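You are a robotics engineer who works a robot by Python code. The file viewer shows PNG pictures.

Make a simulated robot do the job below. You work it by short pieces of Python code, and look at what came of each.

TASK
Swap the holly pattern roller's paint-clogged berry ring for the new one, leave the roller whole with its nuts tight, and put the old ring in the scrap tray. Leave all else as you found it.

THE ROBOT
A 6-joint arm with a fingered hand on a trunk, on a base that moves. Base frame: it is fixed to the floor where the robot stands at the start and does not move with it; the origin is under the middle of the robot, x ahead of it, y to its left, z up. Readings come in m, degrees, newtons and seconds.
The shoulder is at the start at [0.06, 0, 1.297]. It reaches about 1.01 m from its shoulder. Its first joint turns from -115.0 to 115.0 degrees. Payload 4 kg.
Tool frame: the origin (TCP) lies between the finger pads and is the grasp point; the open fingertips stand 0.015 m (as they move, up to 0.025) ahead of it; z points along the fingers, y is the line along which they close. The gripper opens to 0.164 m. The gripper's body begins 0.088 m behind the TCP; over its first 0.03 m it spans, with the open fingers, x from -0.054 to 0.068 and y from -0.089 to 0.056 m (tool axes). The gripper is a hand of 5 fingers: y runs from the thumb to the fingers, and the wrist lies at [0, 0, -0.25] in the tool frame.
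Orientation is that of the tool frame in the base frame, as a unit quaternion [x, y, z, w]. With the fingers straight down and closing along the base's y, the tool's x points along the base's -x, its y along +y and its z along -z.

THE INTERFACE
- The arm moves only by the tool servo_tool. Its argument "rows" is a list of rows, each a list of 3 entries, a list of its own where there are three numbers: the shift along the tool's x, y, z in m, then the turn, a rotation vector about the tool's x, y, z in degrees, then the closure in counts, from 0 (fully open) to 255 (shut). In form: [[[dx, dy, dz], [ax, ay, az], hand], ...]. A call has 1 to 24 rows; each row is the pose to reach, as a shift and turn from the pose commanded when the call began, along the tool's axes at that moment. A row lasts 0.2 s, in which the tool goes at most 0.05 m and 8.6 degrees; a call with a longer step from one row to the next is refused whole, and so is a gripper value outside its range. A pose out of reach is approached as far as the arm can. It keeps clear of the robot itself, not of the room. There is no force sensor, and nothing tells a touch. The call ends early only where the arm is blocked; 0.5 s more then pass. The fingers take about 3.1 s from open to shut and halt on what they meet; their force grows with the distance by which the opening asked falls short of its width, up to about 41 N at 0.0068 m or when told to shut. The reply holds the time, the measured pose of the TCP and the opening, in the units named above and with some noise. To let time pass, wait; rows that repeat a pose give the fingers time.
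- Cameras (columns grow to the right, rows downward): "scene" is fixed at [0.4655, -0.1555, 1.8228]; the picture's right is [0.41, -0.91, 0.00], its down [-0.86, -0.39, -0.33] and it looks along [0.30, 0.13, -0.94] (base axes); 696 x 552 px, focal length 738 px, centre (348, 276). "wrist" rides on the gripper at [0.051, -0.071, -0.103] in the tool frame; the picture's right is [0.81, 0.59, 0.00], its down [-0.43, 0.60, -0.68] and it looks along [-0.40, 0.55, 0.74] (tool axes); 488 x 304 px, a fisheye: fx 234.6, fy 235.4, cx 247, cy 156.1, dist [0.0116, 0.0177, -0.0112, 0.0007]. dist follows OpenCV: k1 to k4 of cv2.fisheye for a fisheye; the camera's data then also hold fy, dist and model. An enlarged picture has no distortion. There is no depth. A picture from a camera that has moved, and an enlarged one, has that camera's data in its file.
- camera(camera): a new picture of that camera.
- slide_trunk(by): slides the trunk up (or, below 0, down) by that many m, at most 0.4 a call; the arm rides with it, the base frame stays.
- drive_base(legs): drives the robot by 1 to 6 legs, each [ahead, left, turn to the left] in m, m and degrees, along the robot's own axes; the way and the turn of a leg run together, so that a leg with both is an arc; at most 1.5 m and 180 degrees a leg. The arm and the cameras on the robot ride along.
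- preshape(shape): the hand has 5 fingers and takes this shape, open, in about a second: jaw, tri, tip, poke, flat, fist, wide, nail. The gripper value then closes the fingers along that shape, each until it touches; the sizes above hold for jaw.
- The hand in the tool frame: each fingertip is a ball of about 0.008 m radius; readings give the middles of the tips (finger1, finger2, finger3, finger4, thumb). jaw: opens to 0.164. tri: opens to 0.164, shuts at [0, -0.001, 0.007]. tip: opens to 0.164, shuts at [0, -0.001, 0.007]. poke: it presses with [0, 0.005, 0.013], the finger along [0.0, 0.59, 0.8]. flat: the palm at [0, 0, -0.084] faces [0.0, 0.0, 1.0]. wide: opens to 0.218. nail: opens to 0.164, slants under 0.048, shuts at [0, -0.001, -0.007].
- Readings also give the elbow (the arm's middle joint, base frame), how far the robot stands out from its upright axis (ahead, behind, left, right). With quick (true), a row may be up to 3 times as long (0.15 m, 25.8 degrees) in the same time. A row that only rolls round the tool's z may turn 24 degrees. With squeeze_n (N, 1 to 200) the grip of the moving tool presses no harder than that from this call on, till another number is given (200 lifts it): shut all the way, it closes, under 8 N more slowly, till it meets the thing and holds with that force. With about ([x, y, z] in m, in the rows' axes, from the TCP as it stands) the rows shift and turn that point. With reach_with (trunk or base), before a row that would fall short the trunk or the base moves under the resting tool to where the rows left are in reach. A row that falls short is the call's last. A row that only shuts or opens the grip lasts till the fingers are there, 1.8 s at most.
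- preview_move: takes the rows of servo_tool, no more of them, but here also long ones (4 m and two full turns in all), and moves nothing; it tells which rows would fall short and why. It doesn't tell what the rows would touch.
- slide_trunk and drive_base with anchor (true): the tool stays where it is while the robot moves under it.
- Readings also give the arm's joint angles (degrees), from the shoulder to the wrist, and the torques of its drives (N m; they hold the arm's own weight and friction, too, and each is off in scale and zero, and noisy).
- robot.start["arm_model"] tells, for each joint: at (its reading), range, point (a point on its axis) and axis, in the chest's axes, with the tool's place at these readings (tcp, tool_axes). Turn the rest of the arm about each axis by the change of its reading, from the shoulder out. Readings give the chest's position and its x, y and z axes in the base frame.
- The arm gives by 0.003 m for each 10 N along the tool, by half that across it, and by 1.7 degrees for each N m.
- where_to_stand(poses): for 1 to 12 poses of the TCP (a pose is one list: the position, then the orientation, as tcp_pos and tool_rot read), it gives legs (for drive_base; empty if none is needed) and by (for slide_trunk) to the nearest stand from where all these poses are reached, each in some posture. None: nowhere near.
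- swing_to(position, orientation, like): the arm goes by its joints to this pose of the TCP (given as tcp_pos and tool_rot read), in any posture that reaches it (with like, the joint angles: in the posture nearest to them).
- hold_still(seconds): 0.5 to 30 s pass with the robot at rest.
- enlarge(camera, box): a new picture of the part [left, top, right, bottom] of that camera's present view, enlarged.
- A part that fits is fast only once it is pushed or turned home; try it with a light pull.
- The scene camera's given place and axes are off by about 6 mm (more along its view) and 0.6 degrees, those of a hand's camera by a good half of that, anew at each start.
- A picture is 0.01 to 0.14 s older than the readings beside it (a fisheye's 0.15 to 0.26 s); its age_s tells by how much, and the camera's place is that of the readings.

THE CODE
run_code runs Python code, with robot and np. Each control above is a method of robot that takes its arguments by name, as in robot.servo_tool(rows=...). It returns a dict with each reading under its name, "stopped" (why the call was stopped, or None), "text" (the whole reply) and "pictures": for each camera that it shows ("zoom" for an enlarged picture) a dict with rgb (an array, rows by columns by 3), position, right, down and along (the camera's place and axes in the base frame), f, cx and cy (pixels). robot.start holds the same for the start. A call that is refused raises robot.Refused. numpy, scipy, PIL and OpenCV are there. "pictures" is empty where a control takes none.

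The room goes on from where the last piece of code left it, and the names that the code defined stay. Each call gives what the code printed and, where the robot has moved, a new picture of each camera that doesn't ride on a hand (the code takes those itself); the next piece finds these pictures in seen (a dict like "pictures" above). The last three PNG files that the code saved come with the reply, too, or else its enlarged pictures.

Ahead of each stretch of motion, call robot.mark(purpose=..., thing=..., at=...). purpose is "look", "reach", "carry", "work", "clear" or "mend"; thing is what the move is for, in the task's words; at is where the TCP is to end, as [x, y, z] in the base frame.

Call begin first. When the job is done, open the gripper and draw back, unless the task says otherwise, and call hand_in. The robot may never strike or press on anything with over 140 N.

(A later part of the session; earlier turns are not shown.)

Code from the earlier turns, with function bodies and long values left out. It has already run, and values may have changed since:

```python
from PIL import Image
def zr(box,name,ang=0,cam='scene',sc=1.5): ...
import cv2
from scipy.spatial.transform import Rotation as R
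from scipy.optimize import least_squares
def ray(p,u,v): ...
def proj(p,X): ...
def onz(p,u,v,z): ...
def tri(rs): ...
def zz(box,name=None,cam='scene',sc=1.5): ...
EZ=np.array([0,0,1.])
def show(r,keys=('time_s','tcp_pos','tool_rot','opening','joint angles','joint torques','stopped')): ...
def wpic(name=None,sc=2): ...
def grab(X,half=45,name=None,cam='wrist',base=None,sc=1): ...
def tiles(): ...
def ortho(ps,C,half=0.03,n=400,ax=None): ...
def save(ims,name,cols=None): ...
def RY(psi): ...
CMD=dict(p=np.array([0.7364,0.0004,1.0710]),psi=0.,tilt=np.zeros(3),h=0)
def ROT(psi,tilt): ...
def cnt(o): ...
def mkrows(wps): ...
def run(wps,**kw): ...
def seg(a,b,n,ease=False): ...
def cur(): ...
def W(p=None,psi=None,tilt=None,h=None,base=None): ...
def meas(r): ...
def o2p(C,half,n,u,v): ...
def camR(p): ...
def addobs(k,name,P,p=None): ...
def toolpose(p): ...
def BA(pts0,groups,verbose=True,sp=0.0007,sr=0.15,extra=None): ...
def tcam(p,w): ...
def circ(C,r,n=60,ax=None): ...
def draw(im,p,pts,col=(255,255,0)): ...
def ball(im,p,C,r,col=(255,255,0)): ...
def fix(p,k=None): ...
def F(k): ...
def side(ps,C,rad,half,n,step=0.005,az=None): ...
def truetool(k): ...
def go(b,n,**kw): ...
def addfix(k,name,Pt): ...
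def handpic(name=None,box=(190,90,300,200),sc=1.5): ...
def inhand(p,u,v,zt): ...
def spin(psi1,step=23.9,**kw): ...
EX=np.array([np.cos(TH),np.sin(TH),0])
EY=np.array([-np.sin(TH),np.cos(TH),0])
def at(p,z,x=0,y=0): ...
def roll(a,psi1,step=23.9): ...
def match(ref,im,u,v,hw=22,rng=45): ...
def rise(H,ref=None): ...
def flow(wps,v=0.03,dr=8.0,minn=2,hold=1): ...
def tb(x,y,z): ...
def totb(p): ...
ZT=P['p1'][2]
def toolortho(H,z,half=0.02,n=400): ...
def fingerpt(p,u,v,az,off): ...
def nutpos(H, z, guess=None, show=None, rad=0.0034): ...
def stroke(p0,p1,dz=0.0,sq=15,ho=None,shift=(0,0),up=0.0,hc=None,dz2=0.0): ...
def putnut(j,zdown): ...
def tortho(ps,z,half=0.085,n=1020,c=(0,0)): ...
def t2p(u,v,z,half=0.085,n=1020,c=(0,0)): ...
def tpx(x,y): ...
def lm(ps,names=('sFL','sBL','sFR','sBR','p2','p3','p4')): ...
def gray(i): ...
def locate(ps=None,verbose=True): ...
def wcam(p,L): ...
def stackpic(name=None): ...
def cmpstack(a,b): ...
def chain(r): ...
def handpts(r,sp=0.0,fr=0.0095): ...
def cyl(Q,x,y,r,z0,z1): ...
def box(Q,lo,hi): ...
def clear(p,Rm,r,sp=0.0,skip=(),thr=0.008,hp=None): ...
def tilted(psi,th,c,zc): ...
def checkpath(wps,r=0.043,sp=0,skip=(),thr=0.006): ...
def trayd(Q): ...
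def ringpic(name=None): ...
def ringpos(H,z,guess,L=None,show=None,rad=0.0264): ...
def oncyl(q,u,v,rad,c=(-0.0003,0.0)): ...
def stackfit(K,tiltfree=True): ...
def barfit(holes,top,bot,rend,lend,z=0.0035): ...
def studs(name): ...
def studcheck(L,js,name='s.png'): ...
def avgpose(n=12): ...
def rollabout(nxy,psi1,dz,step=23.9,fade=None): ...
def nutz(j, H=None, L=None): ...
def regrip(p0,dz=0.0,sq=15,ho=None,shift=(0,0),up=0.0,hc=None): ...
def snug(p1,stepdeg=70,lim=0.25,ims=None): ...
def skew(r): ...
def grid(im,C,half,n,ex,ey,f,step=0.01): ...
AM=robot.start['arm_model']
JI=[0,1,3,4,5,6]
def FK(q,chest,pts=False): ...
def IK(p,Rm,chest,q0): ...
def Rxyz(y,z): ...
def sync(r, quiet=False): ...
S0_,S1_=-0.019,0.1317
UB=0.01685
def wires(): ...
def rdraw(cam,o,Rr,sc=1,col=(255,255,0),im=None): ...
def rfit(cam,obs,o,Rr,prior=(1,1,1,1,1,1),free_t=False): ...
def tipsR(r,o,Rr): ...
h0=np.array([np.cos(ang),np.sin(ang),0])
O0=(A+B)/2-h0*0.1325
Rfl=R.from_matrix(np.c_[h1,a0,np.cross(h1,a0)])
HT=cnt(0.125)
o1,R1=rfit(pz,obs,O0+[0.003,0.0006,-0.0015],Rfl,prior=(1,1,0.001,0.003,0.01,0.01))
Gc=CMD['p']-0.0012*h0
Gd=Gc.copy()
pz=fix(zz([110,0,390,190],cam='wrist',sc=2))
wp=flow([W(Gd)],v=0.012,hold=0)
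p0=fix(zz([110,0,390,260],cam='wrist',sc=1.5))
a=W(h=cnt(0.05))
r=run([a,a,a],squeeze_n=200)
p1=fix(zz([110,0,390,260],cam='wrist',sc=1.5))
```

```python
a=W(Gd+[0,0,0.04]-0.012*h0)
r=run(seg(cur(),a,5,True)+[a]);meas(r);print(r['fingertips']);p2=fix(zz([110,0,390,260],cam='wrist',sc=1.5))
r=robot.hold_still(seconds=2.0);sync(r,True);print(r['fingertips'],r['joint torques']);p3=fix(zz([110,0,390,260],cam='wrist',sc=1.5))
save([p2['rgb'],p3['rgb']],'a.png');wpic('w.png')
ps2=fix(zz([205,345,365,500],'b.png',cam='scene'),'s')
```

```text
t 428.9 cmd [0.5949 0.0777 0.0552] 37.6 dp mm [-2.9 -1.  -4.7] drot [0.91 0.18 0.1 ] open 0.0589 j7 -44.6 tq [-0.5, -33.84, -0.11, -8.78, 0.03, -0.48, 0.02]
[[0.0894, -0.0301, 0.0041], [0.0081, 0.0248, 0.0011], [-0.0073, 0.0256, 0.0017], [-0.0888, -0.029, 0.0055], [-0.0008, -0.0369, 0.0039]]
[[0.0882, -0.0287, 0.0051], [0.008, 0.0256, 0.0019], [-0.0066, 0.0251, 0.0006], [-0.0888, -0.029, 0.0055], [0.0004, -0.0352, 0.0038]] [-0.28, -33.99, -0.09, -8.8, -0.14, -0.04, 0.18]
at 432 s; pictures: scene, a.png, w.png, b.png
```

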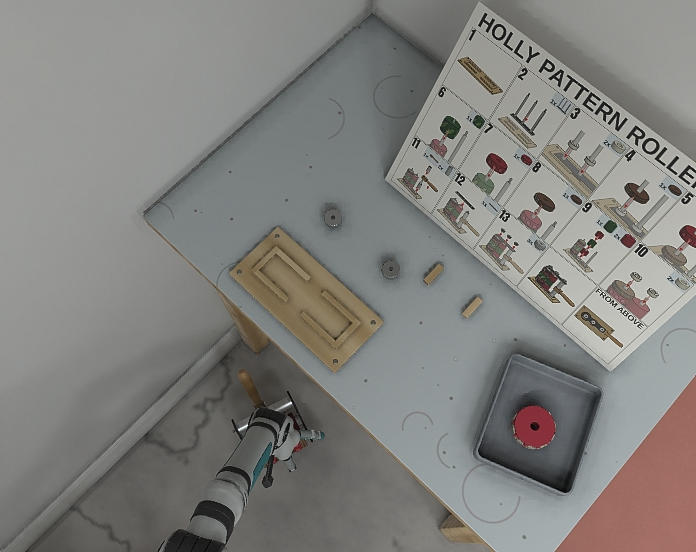

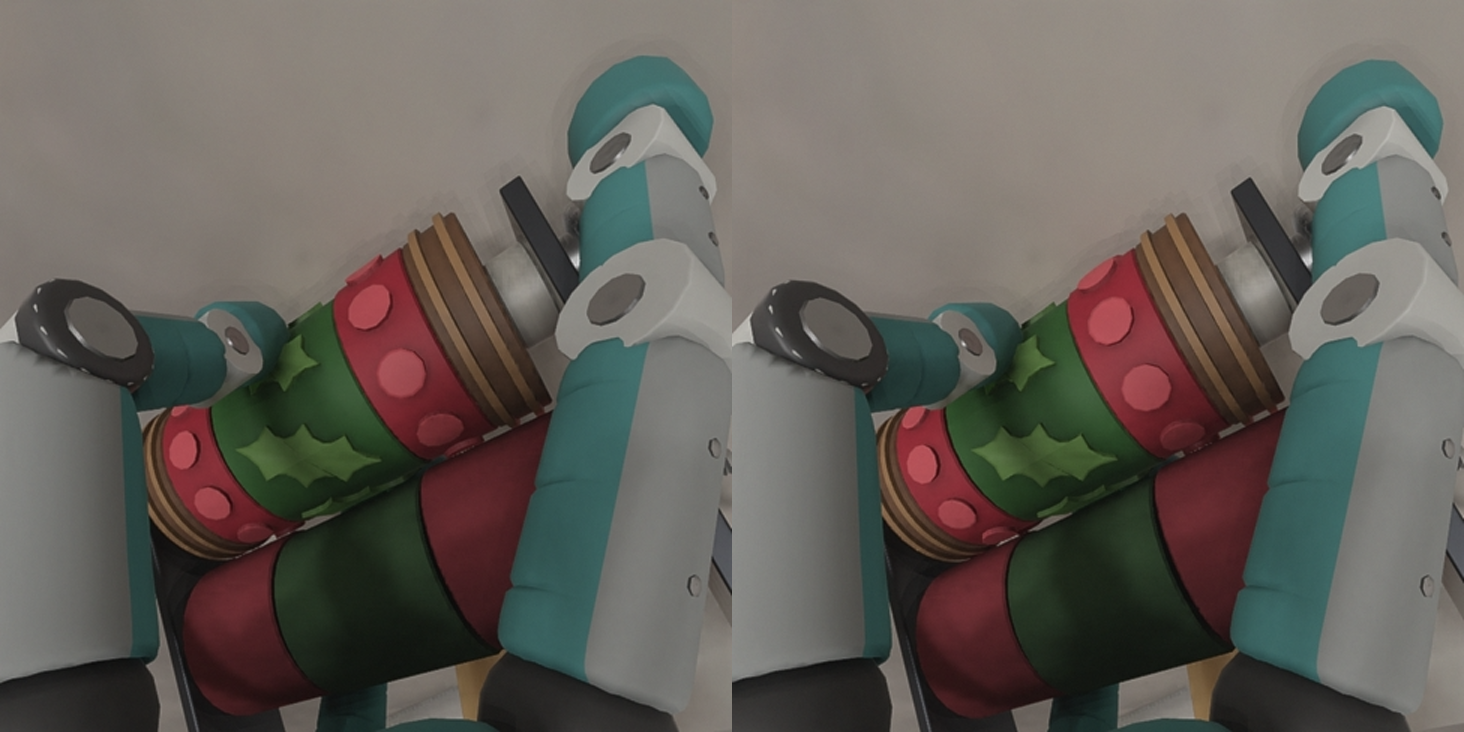

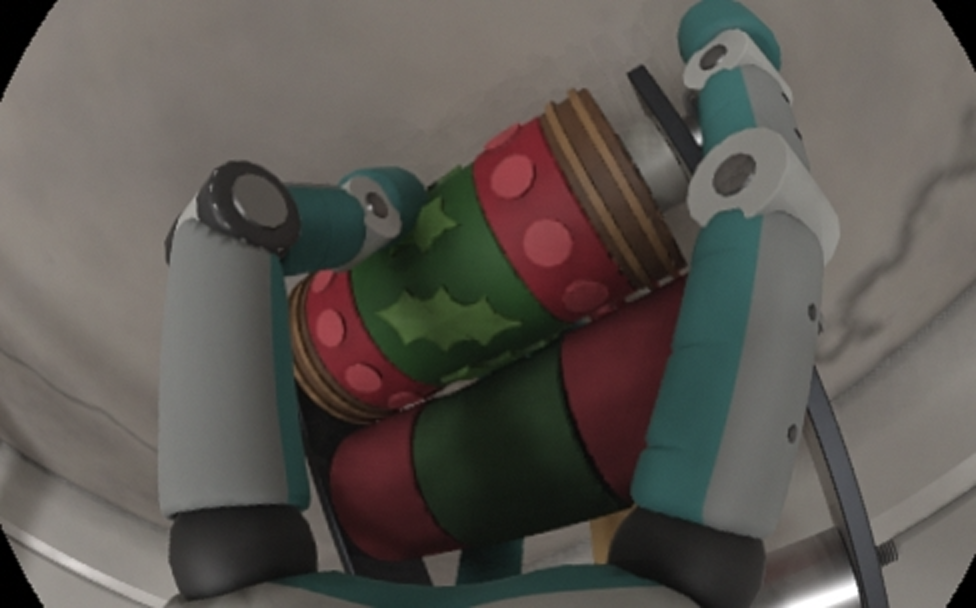

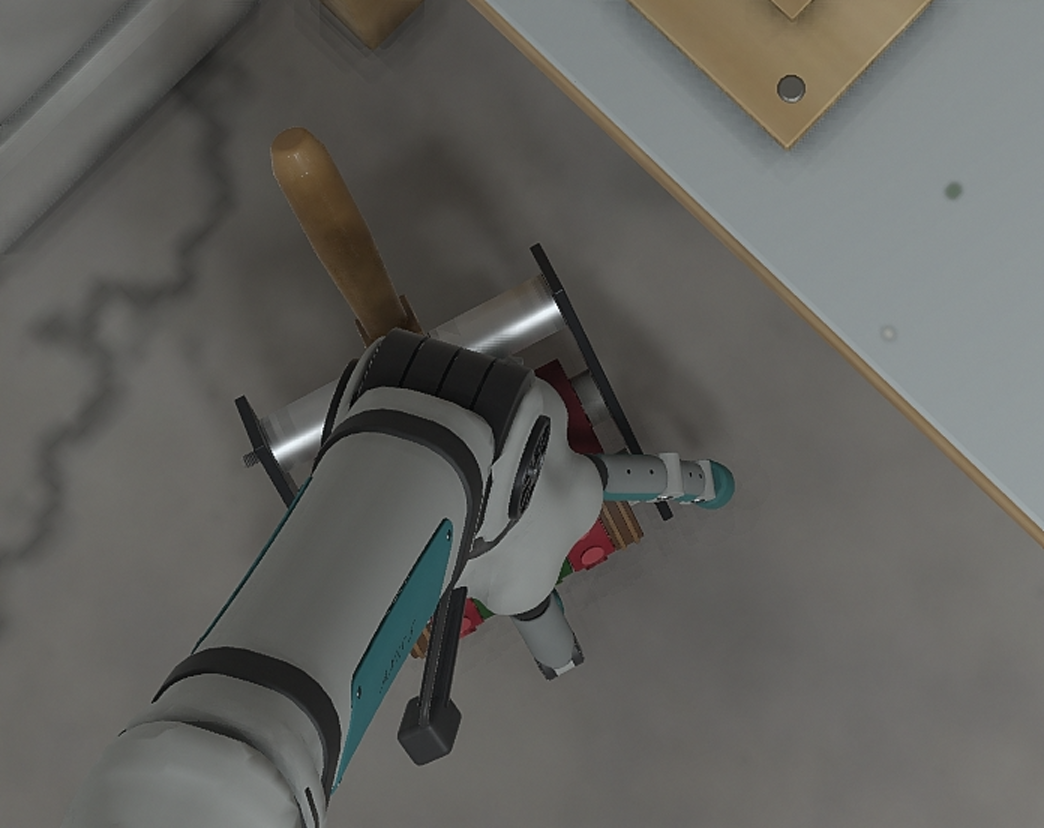

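```python
p4=fix(zz([110,0,390,260],cam='wrist',sc=1.5));pw=fix(wpic());ps3=fix(zz([205,345,365,500],cam='scene'),'s')
for uv in ((380,320),(300,460),(510,200),(430,520),(240,330)): print(uv,match(p3['rgb'],p4['rgb'],*uv,hw=30,rng=25)[0]-uv)
t,Rt=toolpose(pw)
def res(x):
    Rr=Rfl*R.from_rotvec(x[3:]);o=O0+x[:3];e=[]
    for P_,uv in (((0.1127,0.0802,0),(245,461)),((0.258,0,0),(293,143)),((S1_,-0.069,-UB),(536,247)),((S1_,-0.069,UB),(560,292)),((S1_,0.069,-UB),(240,399)),((S0_,-0.069,UB),(668,517))):
        e+=list((proj(ps2,Rr.apply(P_)+o-[0.001,0.003,0])[0]-uv)/4)
    for P_,uv in (((0.1127,0.0802,0),(448.5,275)),((S0_,0.069,UB),(318,35))):
        e+=list((proj(pw,Rr.apply(P_)+o)[0]-uv)/1.5)
    return np.array(e)
so=least_squares(res,np.r_[0,0,0.02,0,-0.7,0],x_scale=0.001,loss='soft_l1');x=so.x;print(so.cost,x[:3],np.degrees(x[3:]),so.fun.round(1))
o2,R2=O0+x[:3],Rfl*R.from_rotvec(x[3:])
print('in tool',Rt.T@(o2-t),(Rt.T@R2.as_matrix()).round(3),'z',o2[2],t[2])
Image.fromarray(rdraw(pw,o2,R2,sc=2)).save('w.png');Image.fromarray(rdraw(ps3,o2-[0.001,0.003,0],R2)).save('b.png')
```

```text
(380, 320) [0.9063 9.4599]
(300, 460) [-4.1606  0.6713]
(510, 200) [ 0.2231 -1.2091]
(430, 520) [-1.1479  4.22  ]
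(240, 330) [-1.301  -1.7371]
2.5159546020743226 [0.0025 0.0134 0.019 ] [  0.0365 -58.3689  -0.1362] [ 0.3  0.7  0.2 -0.6  0.1 -0.6  0.3  0.2  0.9 -0.5  0.7 -0.   1.7 -0.5  0.2  0.3]
in tool [-0.0047 -0.0054  0.0051] [[ 0.003  1.     0.001]
 [ 0.583 -0.001 -0.813]
 [-0.813  0.003 -0.583]] z 0.04696525929712493 0.052022454363471235
at 435 s; pictures: w.png, b.png
```

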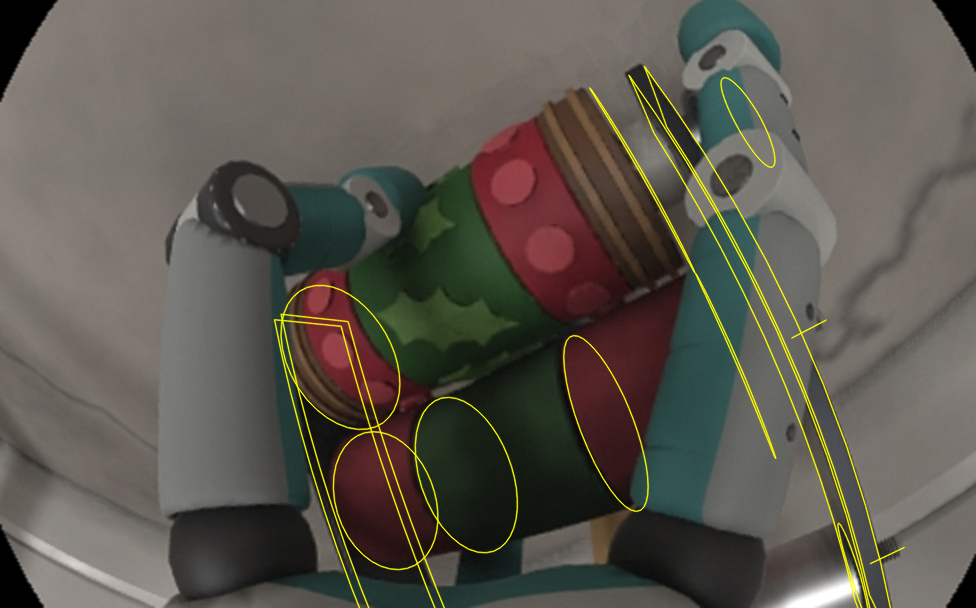

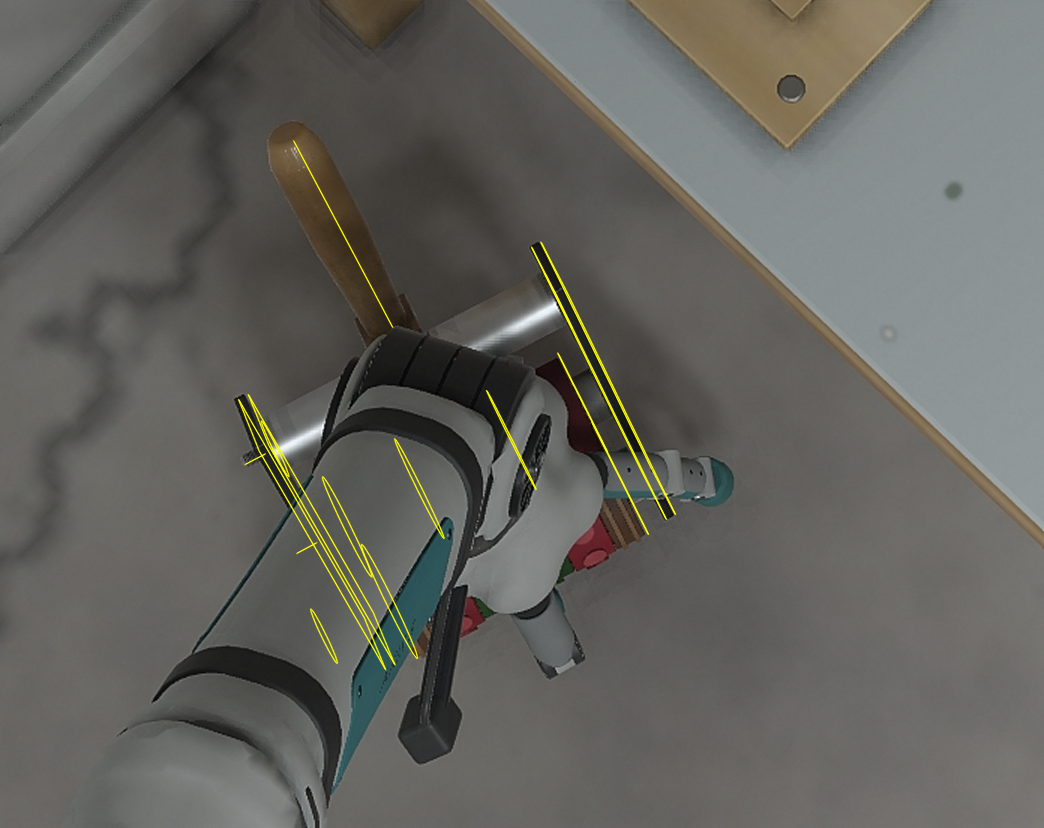

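```python
PL=tb(-0.048,-0.264,ZT+0.033)+[0.0013,0.0018,0]
robot.mark(purpose='mend',thing='fallen roller back onto the table',at=[float(x) for x in PL])
P1=tb(-0.24,-0.235,0.43);print(P1,PL)
c=CMD['p'].copy()
wp=flow([W(c+[-0.05,-0.04,0.07],psi=34),W(at(P1,0.30,0.012,0.02),psi=23),W(P1,psi=19.1)],v=0.026)
print(len(wp));r=run(wp);meas(r);print(r['fingertips'],r['joint angles'])
p5=fix(zz([110,0,390,260],cam='wrist',sc=1.5));save([p4['rgb'],p5['rgb']],'a.png')
```

```text
[ 0.4501 -0.0619  0.43  ] [ 0.6233 -0.1504  0.8514]
19
t 438.6 cmd [ 0.4501 -0.0619  0.43  ] 19.1 dp mm [-0.8 -0.3 -1.9] drot [ 0.47  0.04 -0.21] open 0.0584 j7 -78.1 tq [-0.02, -19.81, -0.01, -11.0, -0.01, -0.16, 0.04]
[[0.0903, -0.0298, 0.0048], [0.0064, 0.0241, 0.0006], [-0.0066, 0.0251, 0.0006], [-0.0888, -0.029, 0.0055], [-0.0001, -0.0375, 0.0039]] [7.1, 13.0, 0.0, 111.2, -0.6, 55.8, -78.1]
at 439 s; pictures: scene, a.png
```

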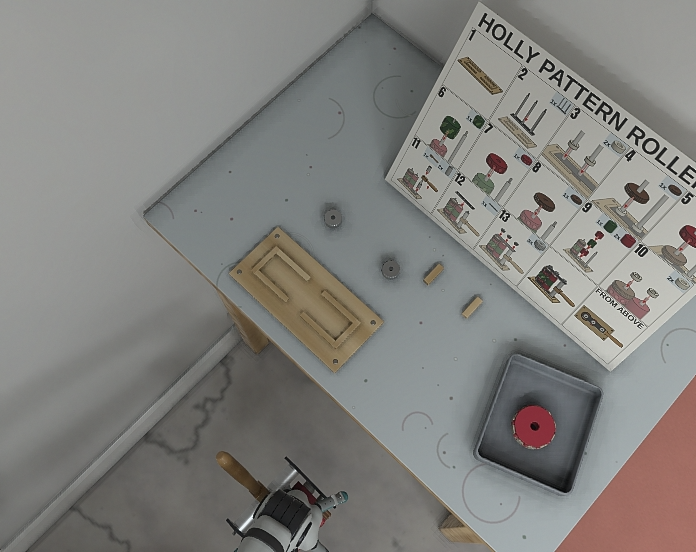

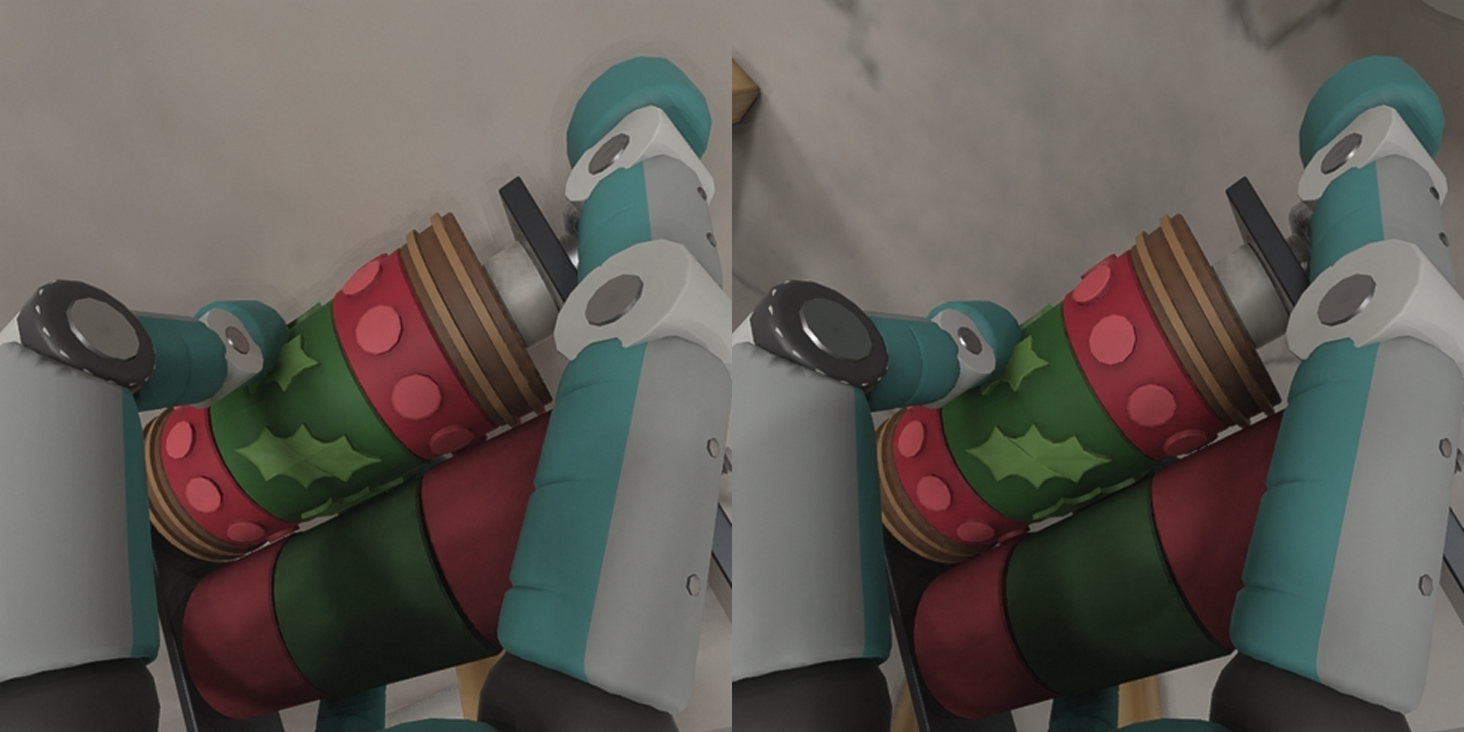

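```python
r=robot.slide_trunk(by=0.24);sync(r)
r=robot.slide_trunk(by=0.235);sync(r);CMD['p'][2]+=0.475
print(r['fingertips'])
assert r['tcp_pos'][2]>0.89 and abs(r['opening']-0.0585)<0.006
wp=flow([W(at(PL,0.90,-0.05,0.008)),W(at(PL,0.868))],v=0.028)
r=run(wp);meas(r);print(r['fingertips'],r['joint angles'],r['chest position'])
p6=fix(zz([110,0,390,260],cam='wrist',sc=1.5));save([p5['rgb'],p6['rgb']],'a.png');wpic('w.png')
ps3=fix(zz([290,300,560,520],'b.png',cam='scene'),'s')
```

```text
None t 444.6 tcp [0.4501, -0.0612, 0.6669] drot [ 0.6   0.13 -0.46] base [-0.0835, -0.0013, -0.3] chest [-0.0787, 0.0011, 0.7763] [7.2, 12.9, 0.0, 111.1, -0.6, 56.1, -78.3]
None t 448.2 tcp [0.4505, -0.0612, 0.9031] drot [ 0.47  0.04 -0.21] base [-0.0835, -0.0013, -0.3] chest [-0.0786, 0.0017, 1.0114] [7.1, 12.8, 0.0, 111.1, -0.6, 56.2, -78.1]
[[0.089, -0.0288, 0.005], [0.0064, 0.0241, 0.0006], [-0.0072, 0.0238, 0.0013], [-0.0888, -0.029, 0.0055], [-0.0001, -0.0375, 0.0039]]
t 450.7 cmd [ 0.6233 -0.1504  0.868 ] 19.1 dp mm [-0.6  0.2 -2.1] drot [ 0.6   0.13 -0.1 ] open 0.0579 j7 -83.9 tq [0.12, -32.91, -0.18, -12.47, -0.28, 0.01, 0.03]
[[0.0888, -0.0299, 0.0056], [0.0075, 0.0248, 0.0023], [-0.007, 0.0251, 0.0015], [-0.0888, -0.029, 0.0055], [0.0, -0.0356, 0.0037]] [12.9, 43.7, 0.0, 69.3, -0.6, 67.1, -83.9] [-0.0779, 0.0002, 1.0126]
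at 452 s; pictures: scene, a.png, w.png, b.png
```

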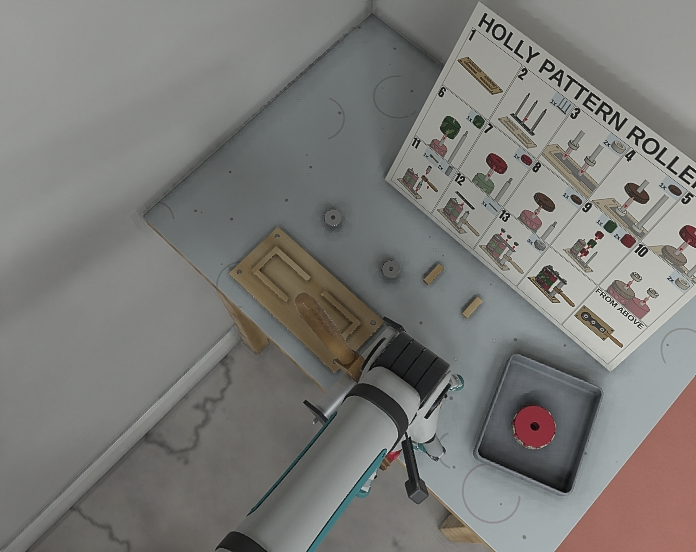

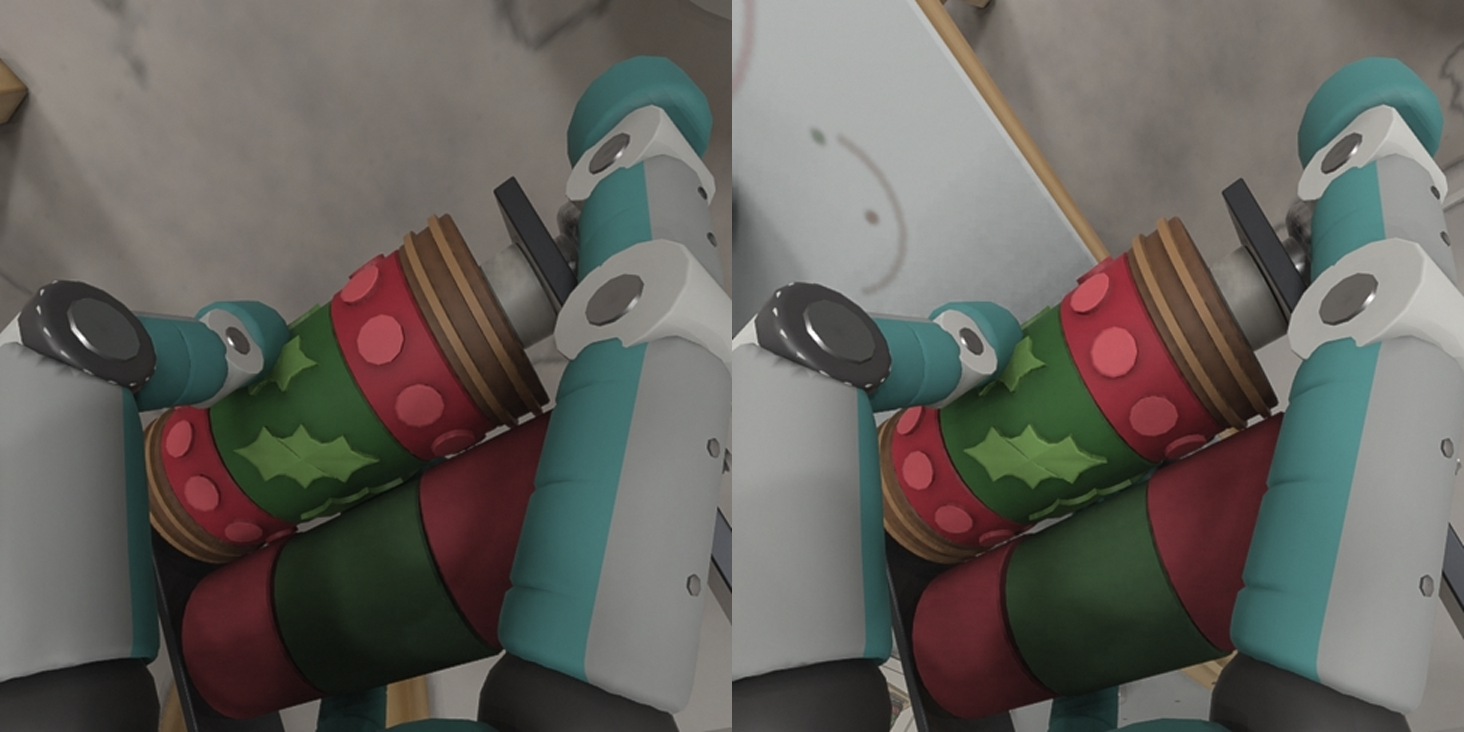

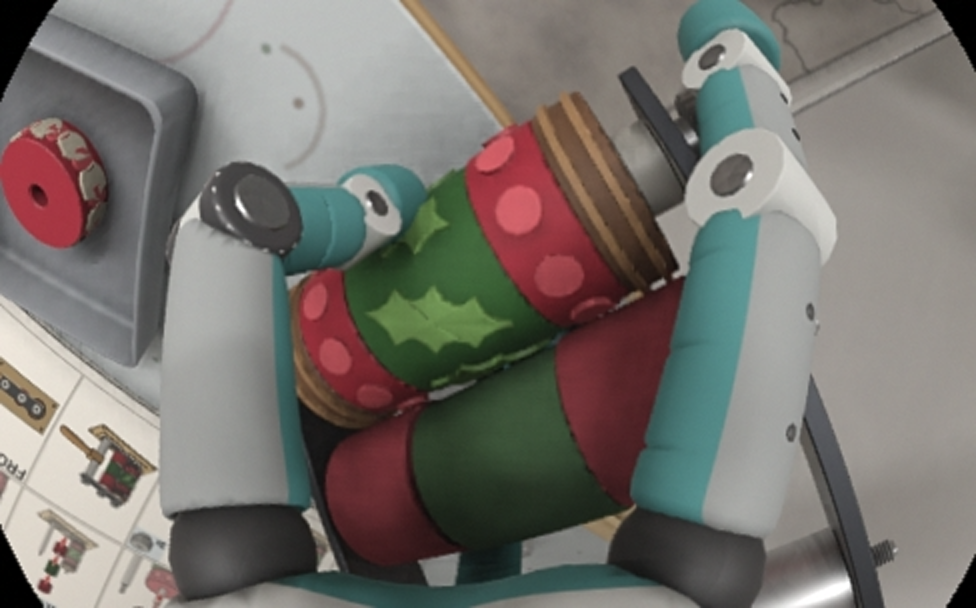

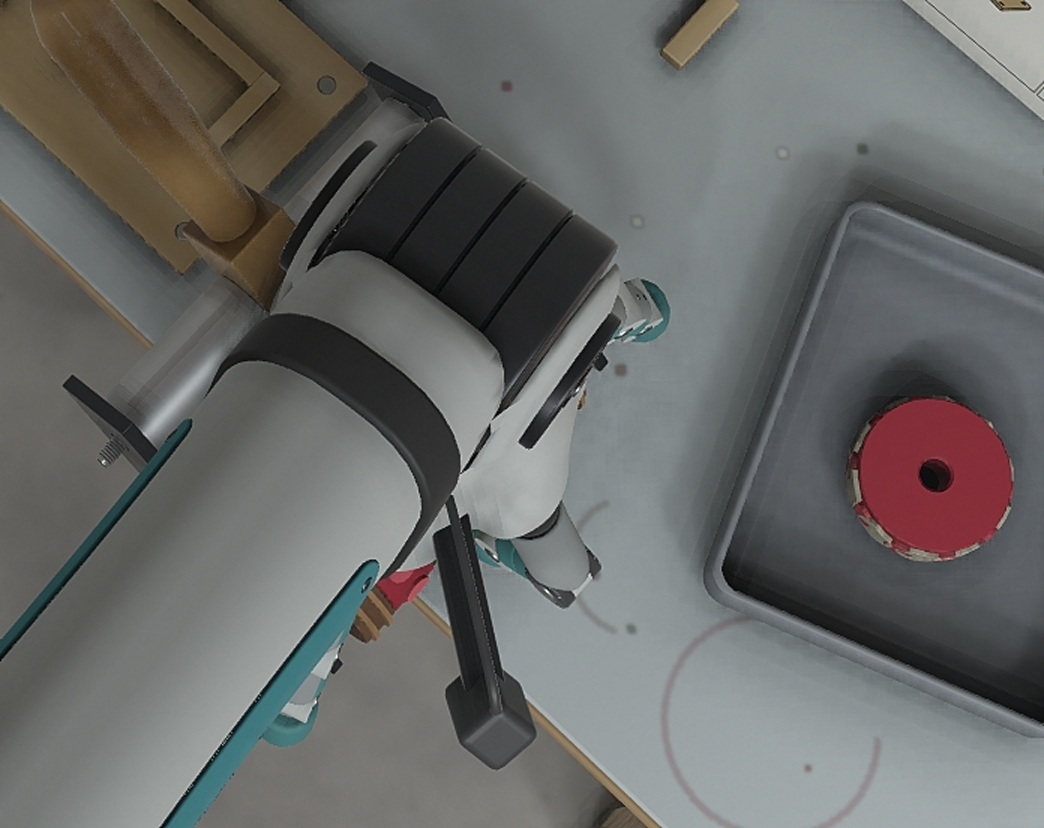

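```python
wp=seg(cur(),W(at(PL,0.8515)),4,True)
r=run(wp);meas(r);ims=[wpic()['rgb']]
ops=[0.056,0.061,0.066,0.071,0.076,0.081];zs=[0.850,0.847,0.844,0.841,0.839,0.8375]
wp=[]
for o_,z_ in zip(ops,zs): wp+=[W(at(PL,z_),h=cnt(o_))]
r=run(wp+[wp[-1]]);meas(r);print(r['fingertips']);ims.append(wpic()['rgb'])
save([cv2.resize(i,None,fx=2,fy=2) for i in ims],'w.png',1)
ps3=fix(zz([270,280,540,500],'b.png',cam='scene'),'s')
```

```text
t 455.1 cmd [ 0.6233 -0.1504  0.8515] 19.1 dp mm [ 0.1 -0.1 -0.4] drot [ 0.7  -0.   -0.21] open 0.0579 j7 -83.8 tq [-0.71, -29.89, -0.1, -10.44, 0.07, 0.16, -0.06]
t 457.1 cmd [ 0.6233 -0.1504  0.8375] 19.1 dp mm [-1.6  1.1 -2.1] drot [ 0.25  0.08 -0.21] open 0.0898 j7 -84.1 tq [-0.41, -30.63, -0.12, -11.56, -0.14, 0.04, 0.08]
[[0.1119, -0.0374, -0.0101], [0.0291, 0.0438, 0.0067], [-0.0287, 0.0428, 0.0066], [-0.1124, -0.0358, -0.0104], [0.0, -0.0534, 0.0068]]
at 458 s; pictures: scene, w.png, b.png
```

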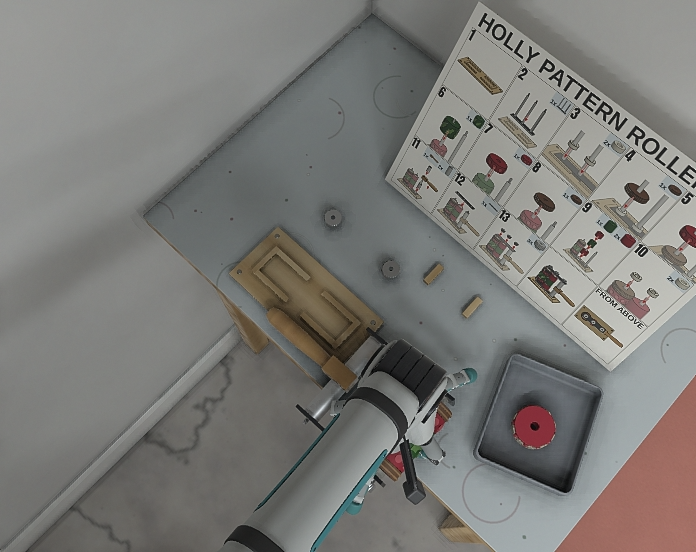

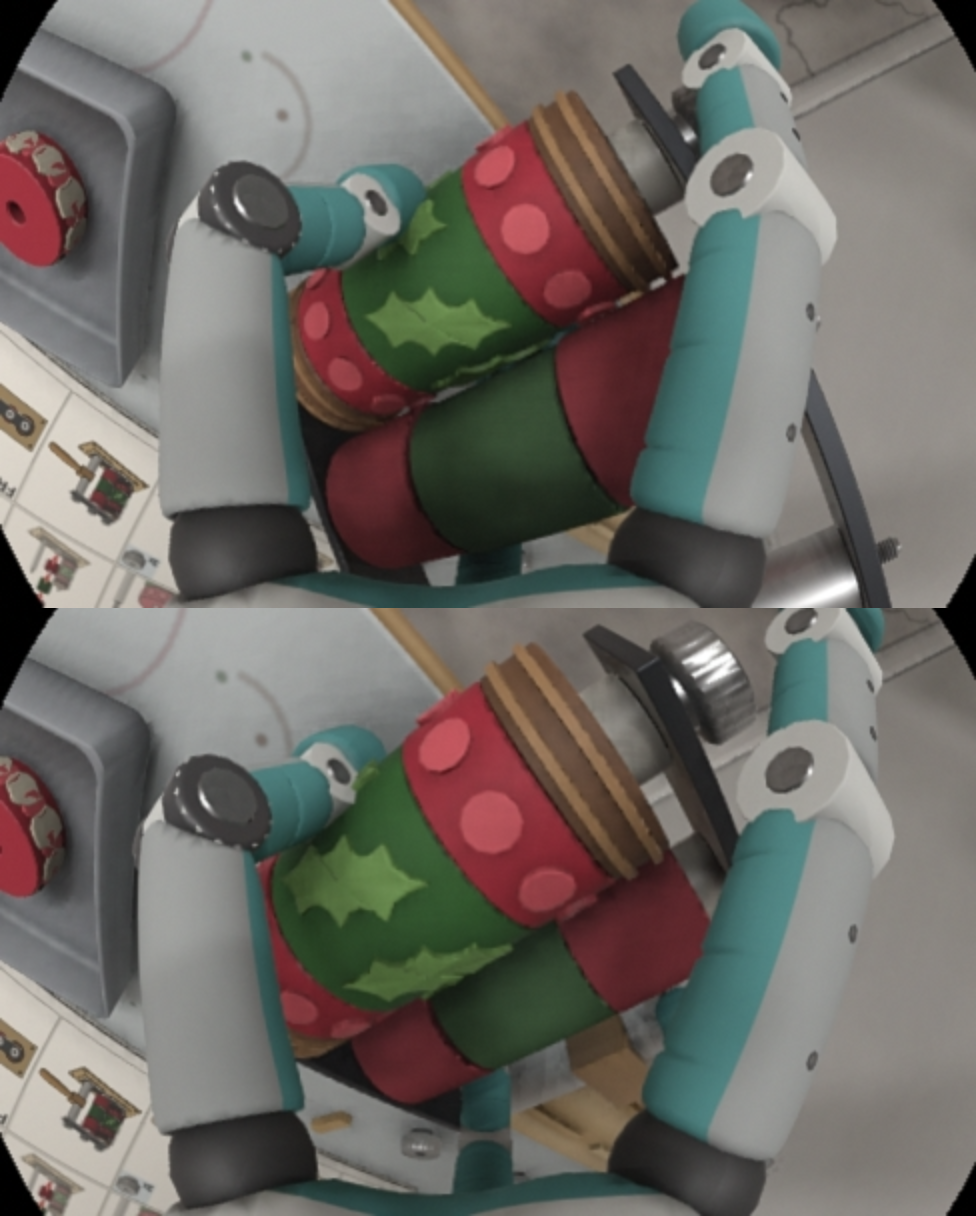

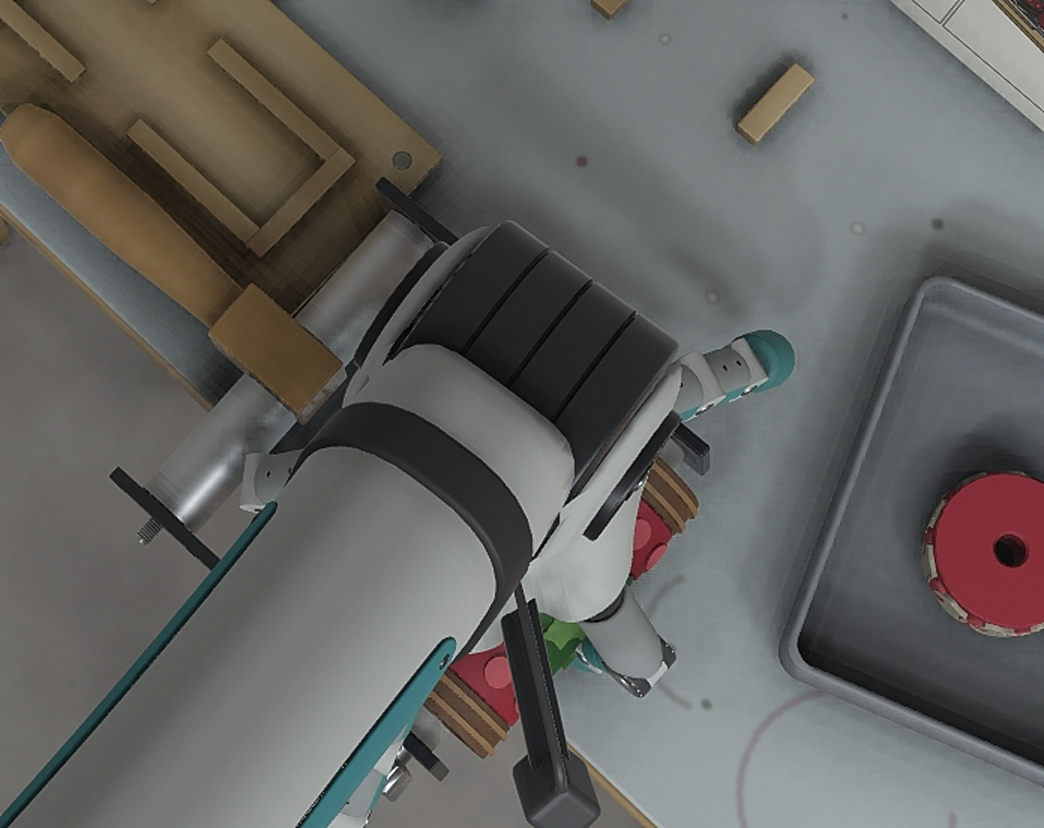

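```python
Rtab=R.from_matrix(np.c_[EY,-EX,EZ])
obs=[((S1_,-0.069,UB),(380,183)),((S0_,-0.069,UB),(705,452)),((S1_,0.069,UB),(114,472)),((S0_,0.069,UB),(440,762)),((0.1127,0.0802,0),(141,540)),((0.258,0,0),(8,115))]
o3,R3=rfit(ps3,obs,tb(-0.043,-0.29,ZT+0.028),Rtab,prior=(1,1,0.002,0.01,0.05,1))
Image.fromarray(rdraw(ps3,o3,R3)).save('b.png')
for P_ in ((0,0,0),(0.06,0.003,0),(0.1317,-0.069,-UB),(0.258,0,0)): print(P_,totb(o3+R3.apply(P_)).round(4))
```

```text
shift [-2.5974  0.2205  0.0648] rot [-0.908   4.8289  1.451 ] dt -9.781321162488983e-06 cost 17.9 sd [0.378  0.2411 1.6925]
(0, 0, 0) [-0.0455 -0.2906  0.8465]
(0.06, 0.003, 0) [-0.05   -0.231   0.8413]
(0.1317, -0.069, -0.01685) [ 0.0205 -0.1591  0.8196]
(0.258, 0, 0) [-0.0519 -0.0336  0.8247]
at 458 s; pictures: b.png
```

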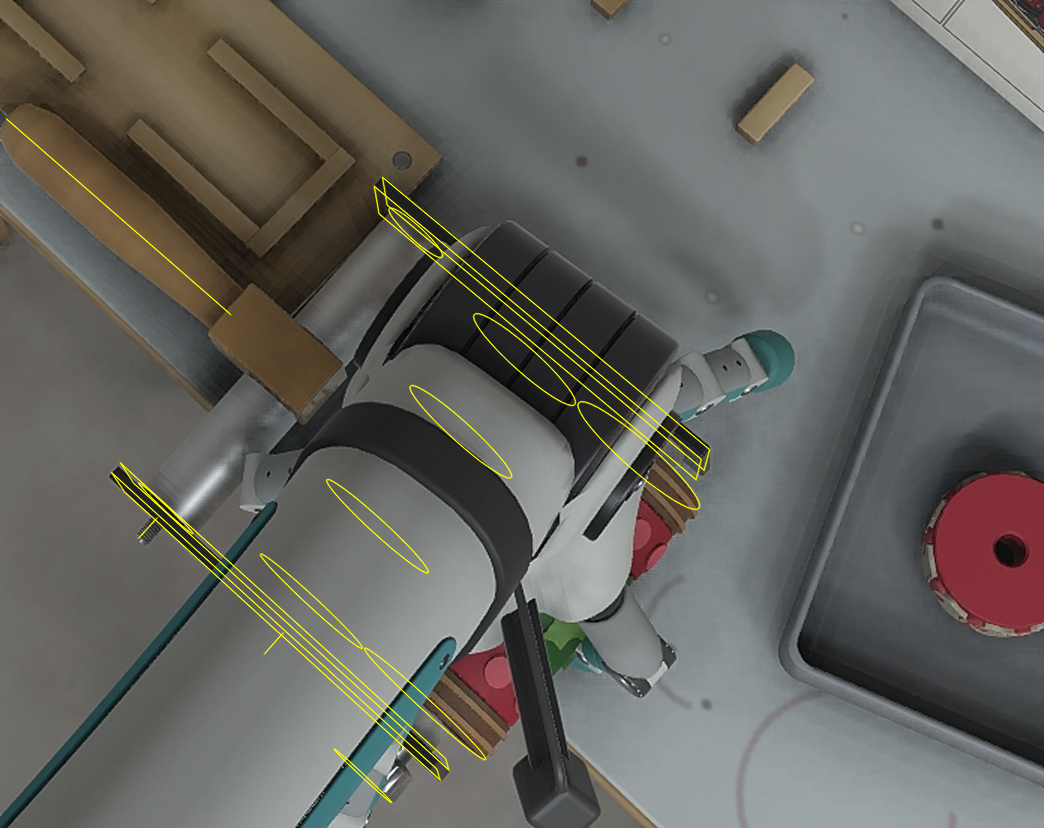

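```python
robot.mark(purpose='clear',thing='roller',at=[float(x) for x in at(PL,0.93)])
wp=[W(h=cnt(o_)) for o_ in (0.09,0.10,0.11,0.122,0.133)]
r=run(wp+[wp[-1]]);meas(r);tipsR(r,o3,R3);wpic('w.png')
ps3=fix(zz([270,280,540,500],cam='scene'),'s');Image.fromarray(rdraw(ps3,o3,R3)).save('b.png')
```

```text
t 466.6 cmd [ 0.6233 -0.1504  0.8375] 19.1 dp mm [-1.3  0.7  2.4] drot [ 0.13  0.09 -0.34] open 0.1333 j7 -84.2 tq [-0.65, -26.33, -0.11, -8.39, 0.04, -0.04, 0.1]
r [0.118  0.0751 0.0751 0.118  0.0753] z [-0.0101  0.0079  0.007  -0.0104  0.0062] az [ -18.   54.  126. -162.  -90.]
[[  -7.  115.    5.]
 [  91.   46.   -6.]
 [  90.  -43.   -7.]
 [  -9. -109.    1.]
 [ -45.    4.  -16.]]
at 467 s; pictures: scene, w.png, b.png
```

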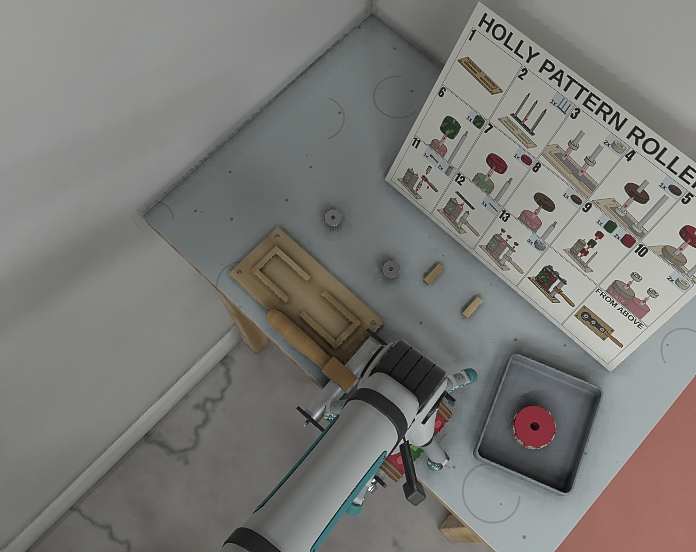

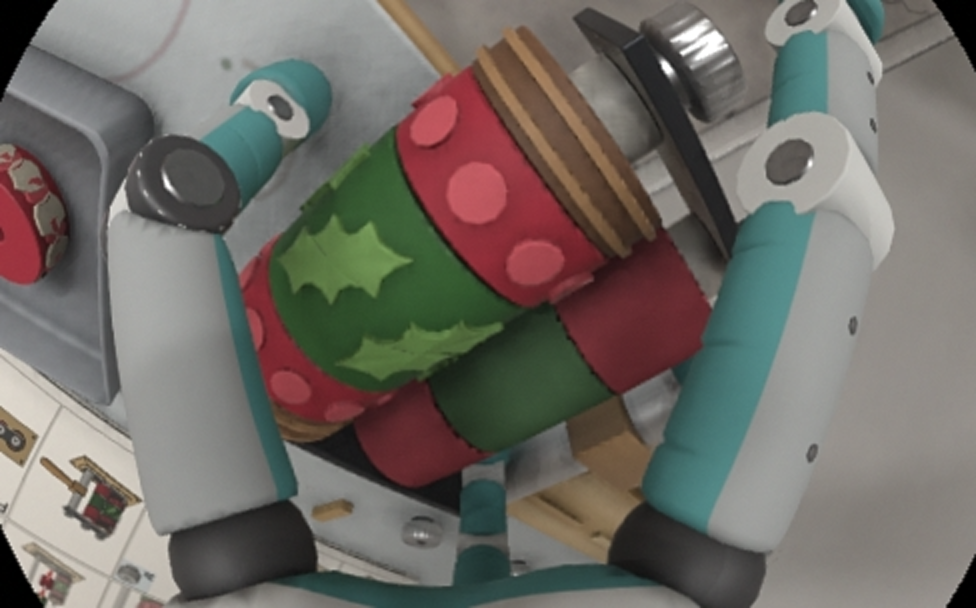

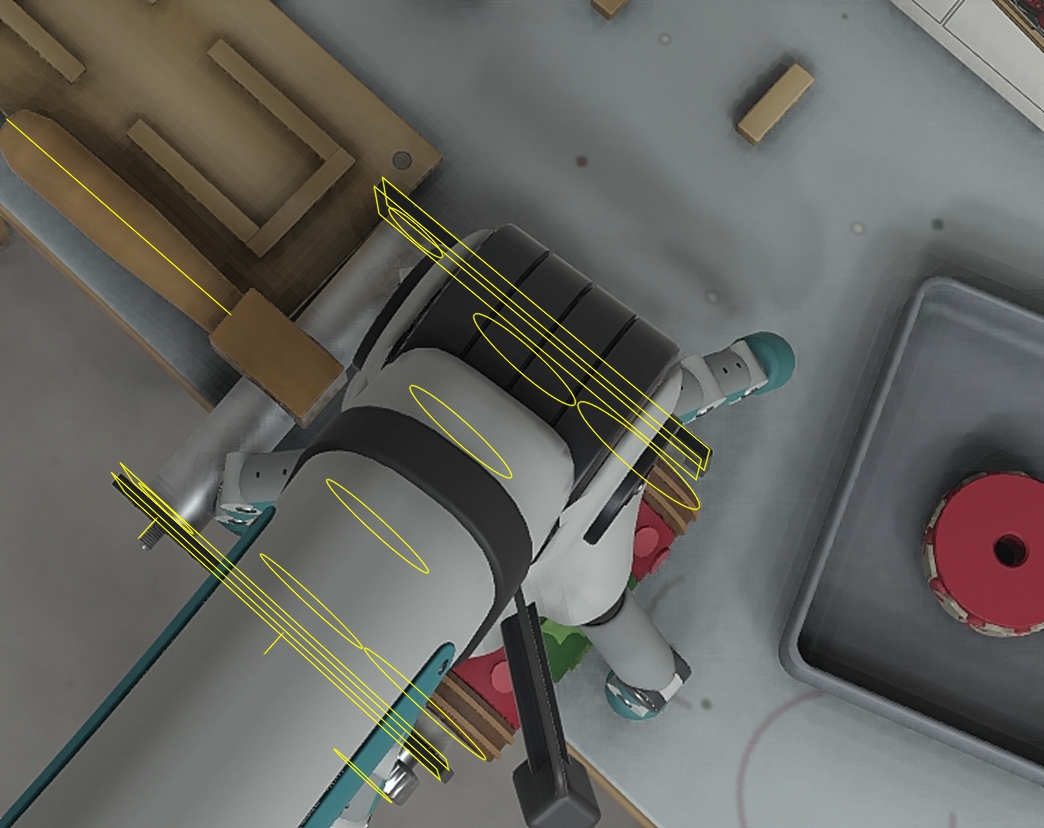

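```python
c=CMD['p'].copy()-0.001*EY
wp=flow([W(at(c,0.865)),W(at(c,0.905))],v=0.014,hold=0)
r=run(wp);meas(r);print(r['joint angles'],r['chest position'])
LO=np.array([a for a,b in AM['range']]);HI=np.array([b for a,b in AM['range']])
def gpose(th,back=0.0):
    # tool pose during the raise: th 0 = roller flat, 90 = upright
    piv=tb(0.024,-0.237,ZT);Rp=R.from_rotvec(EY*np.radians(th))
    p=piv+Rp.apply(-EX*(0.139+back)+EZ*0.022);return p,Rp*Rxyz(EZ,EX)
seq=[gpose(0,0.045)]+[gpose(t_) for t_ in (0,15,30,45,60,75,90)]
fin=[(tb(0.02,-0.15,0.99),RY(20)),(tb(0,-0.052,0.99),RY(-71)),(tb(0,-0.052,0.963),RY(-71))]
def margin(q): return np.minimum(q-LO,HI-q)[JI].min()
out=[]
for bx in (-0.08,-0.04,0,0.04,0.1):
  for by in (0.1,0,-0.15,-0.3,-0.4):
    for cz in (0.85,0.95,1.05,1.15):
        ch=np.array([bx+0.004,by,cz]);q=np.array([0,20,0,130,0,-50,0.]);ms=[]
        for p,Rm in seq+fin:
            q,cst=IK(p,Rm,ch,q);ms.append(margin(q) if cst<0.5 else -99)
        out.append((min(ms[:8]),min(ms[8:]),bx,by,cz,np.round(ms)))
out.sort(key=lambda a:-a[0])
for o_ in out[:12]: print(o_)
```

```text
t 468.3 cmd [ 0.6229 -0.1514  0.905 ] 19.1 dp mm [-0.5  1.8  0.7] drot [ 0.13  0.09 -0.21] open 0.1326 j7 -84.2 tq [-0.03, -25.09, -0.12, -9.36, -0.17, 0.08, 0.03]
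[13.0, 41.4, 0.0, 67.2, -0.2, 71.2, -84.2] [-0.0779, 0.001, 1.0103]
(np.float64(-10.299999999999997), np.float64(-12.599999999999994), 0, 0, 0.95, array([-10.,  -5.,  -1.,   8.,  18.,  27.,  20.,  -7., -10., -13.,  -8.]))
(np.float64(-11.799999999999997), np.float64(-7.200000000000003), 0.04, 0.1, 0.95, array([-12.,  -6.,  -3.,   6.,  17.,  26.,  21.,  -6.,  -7.,  -6.,  -3.]))
(np.float64(-14.799999999999997), np.float64(-14.099999999999994), 0, 0.1, 0.95, array([ -7.,  -2.,   3.,  12.,  22.,  32.,  18., -15., -14., -13.,  -9.]))
(np.float64(-15.5), np.float64(-6.200000000000003), 0.04, 0, 0.95, array([-16., -10.,  -7.,   2.,  12.,  21.,  22.,  -2.,  -5.,  -6.,  -2.]))
(np.float64(-16.0), -99, -0.08, -0.15, 1.05, array([ -9.,  -5.,  19.,  22.,  34.,   8.,  -9., -16., -99., -99., -99.]))
(np.float64(-16.0), -99, -0.08, -0.15, 1.15, array([-13., -10.,  11.,  25.,  33.,  18.,  -8., -16., -72., -99., -99.]))
(np.float64(-16.0), -99, -0.08, -0.3, 1.15, array([ -6.,  -4.,  14.,  34.,  43.,  22.,  -5., -16., -99., -99., -99.]))
(np.float64(-16.0), -99, -0.04, -0.15, 0.95, array([ -4.,  -1.,   9.,  17.,  25.,   3., -10., -16., -99., -99., -99.]))
(np.float64(-16.0), np.float64(-154.60000000000002), -0.04, -0.15, 1.05, array([ -12.,   -9.,   12.,   15.,   26.,   10.,   -9.,  -16.,  -71., -155., -155.]))
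(np.float64(-16.0), -99, -0.04, -0.3, 1.05, array([ -6.,  -4.,  16.,  27.,  36.,  16.,  -6., -16., -99., -99., -99.]))
(np.float64(-16.0), -99, -0.04, -0.3, 1.15, array([ -8.,  -7.,  12.,  30.,  36.,  26.,  -4., -16., -60., -99., -99.]))
(np.float64(-16.0), -99, -0.04, -0.4, 1.05, array([ -4.,  -2.,  15.,  30.,  39.,  16.,  -4., -16., -99., -99., -99.]))
at 468 s; pictures: scene
```

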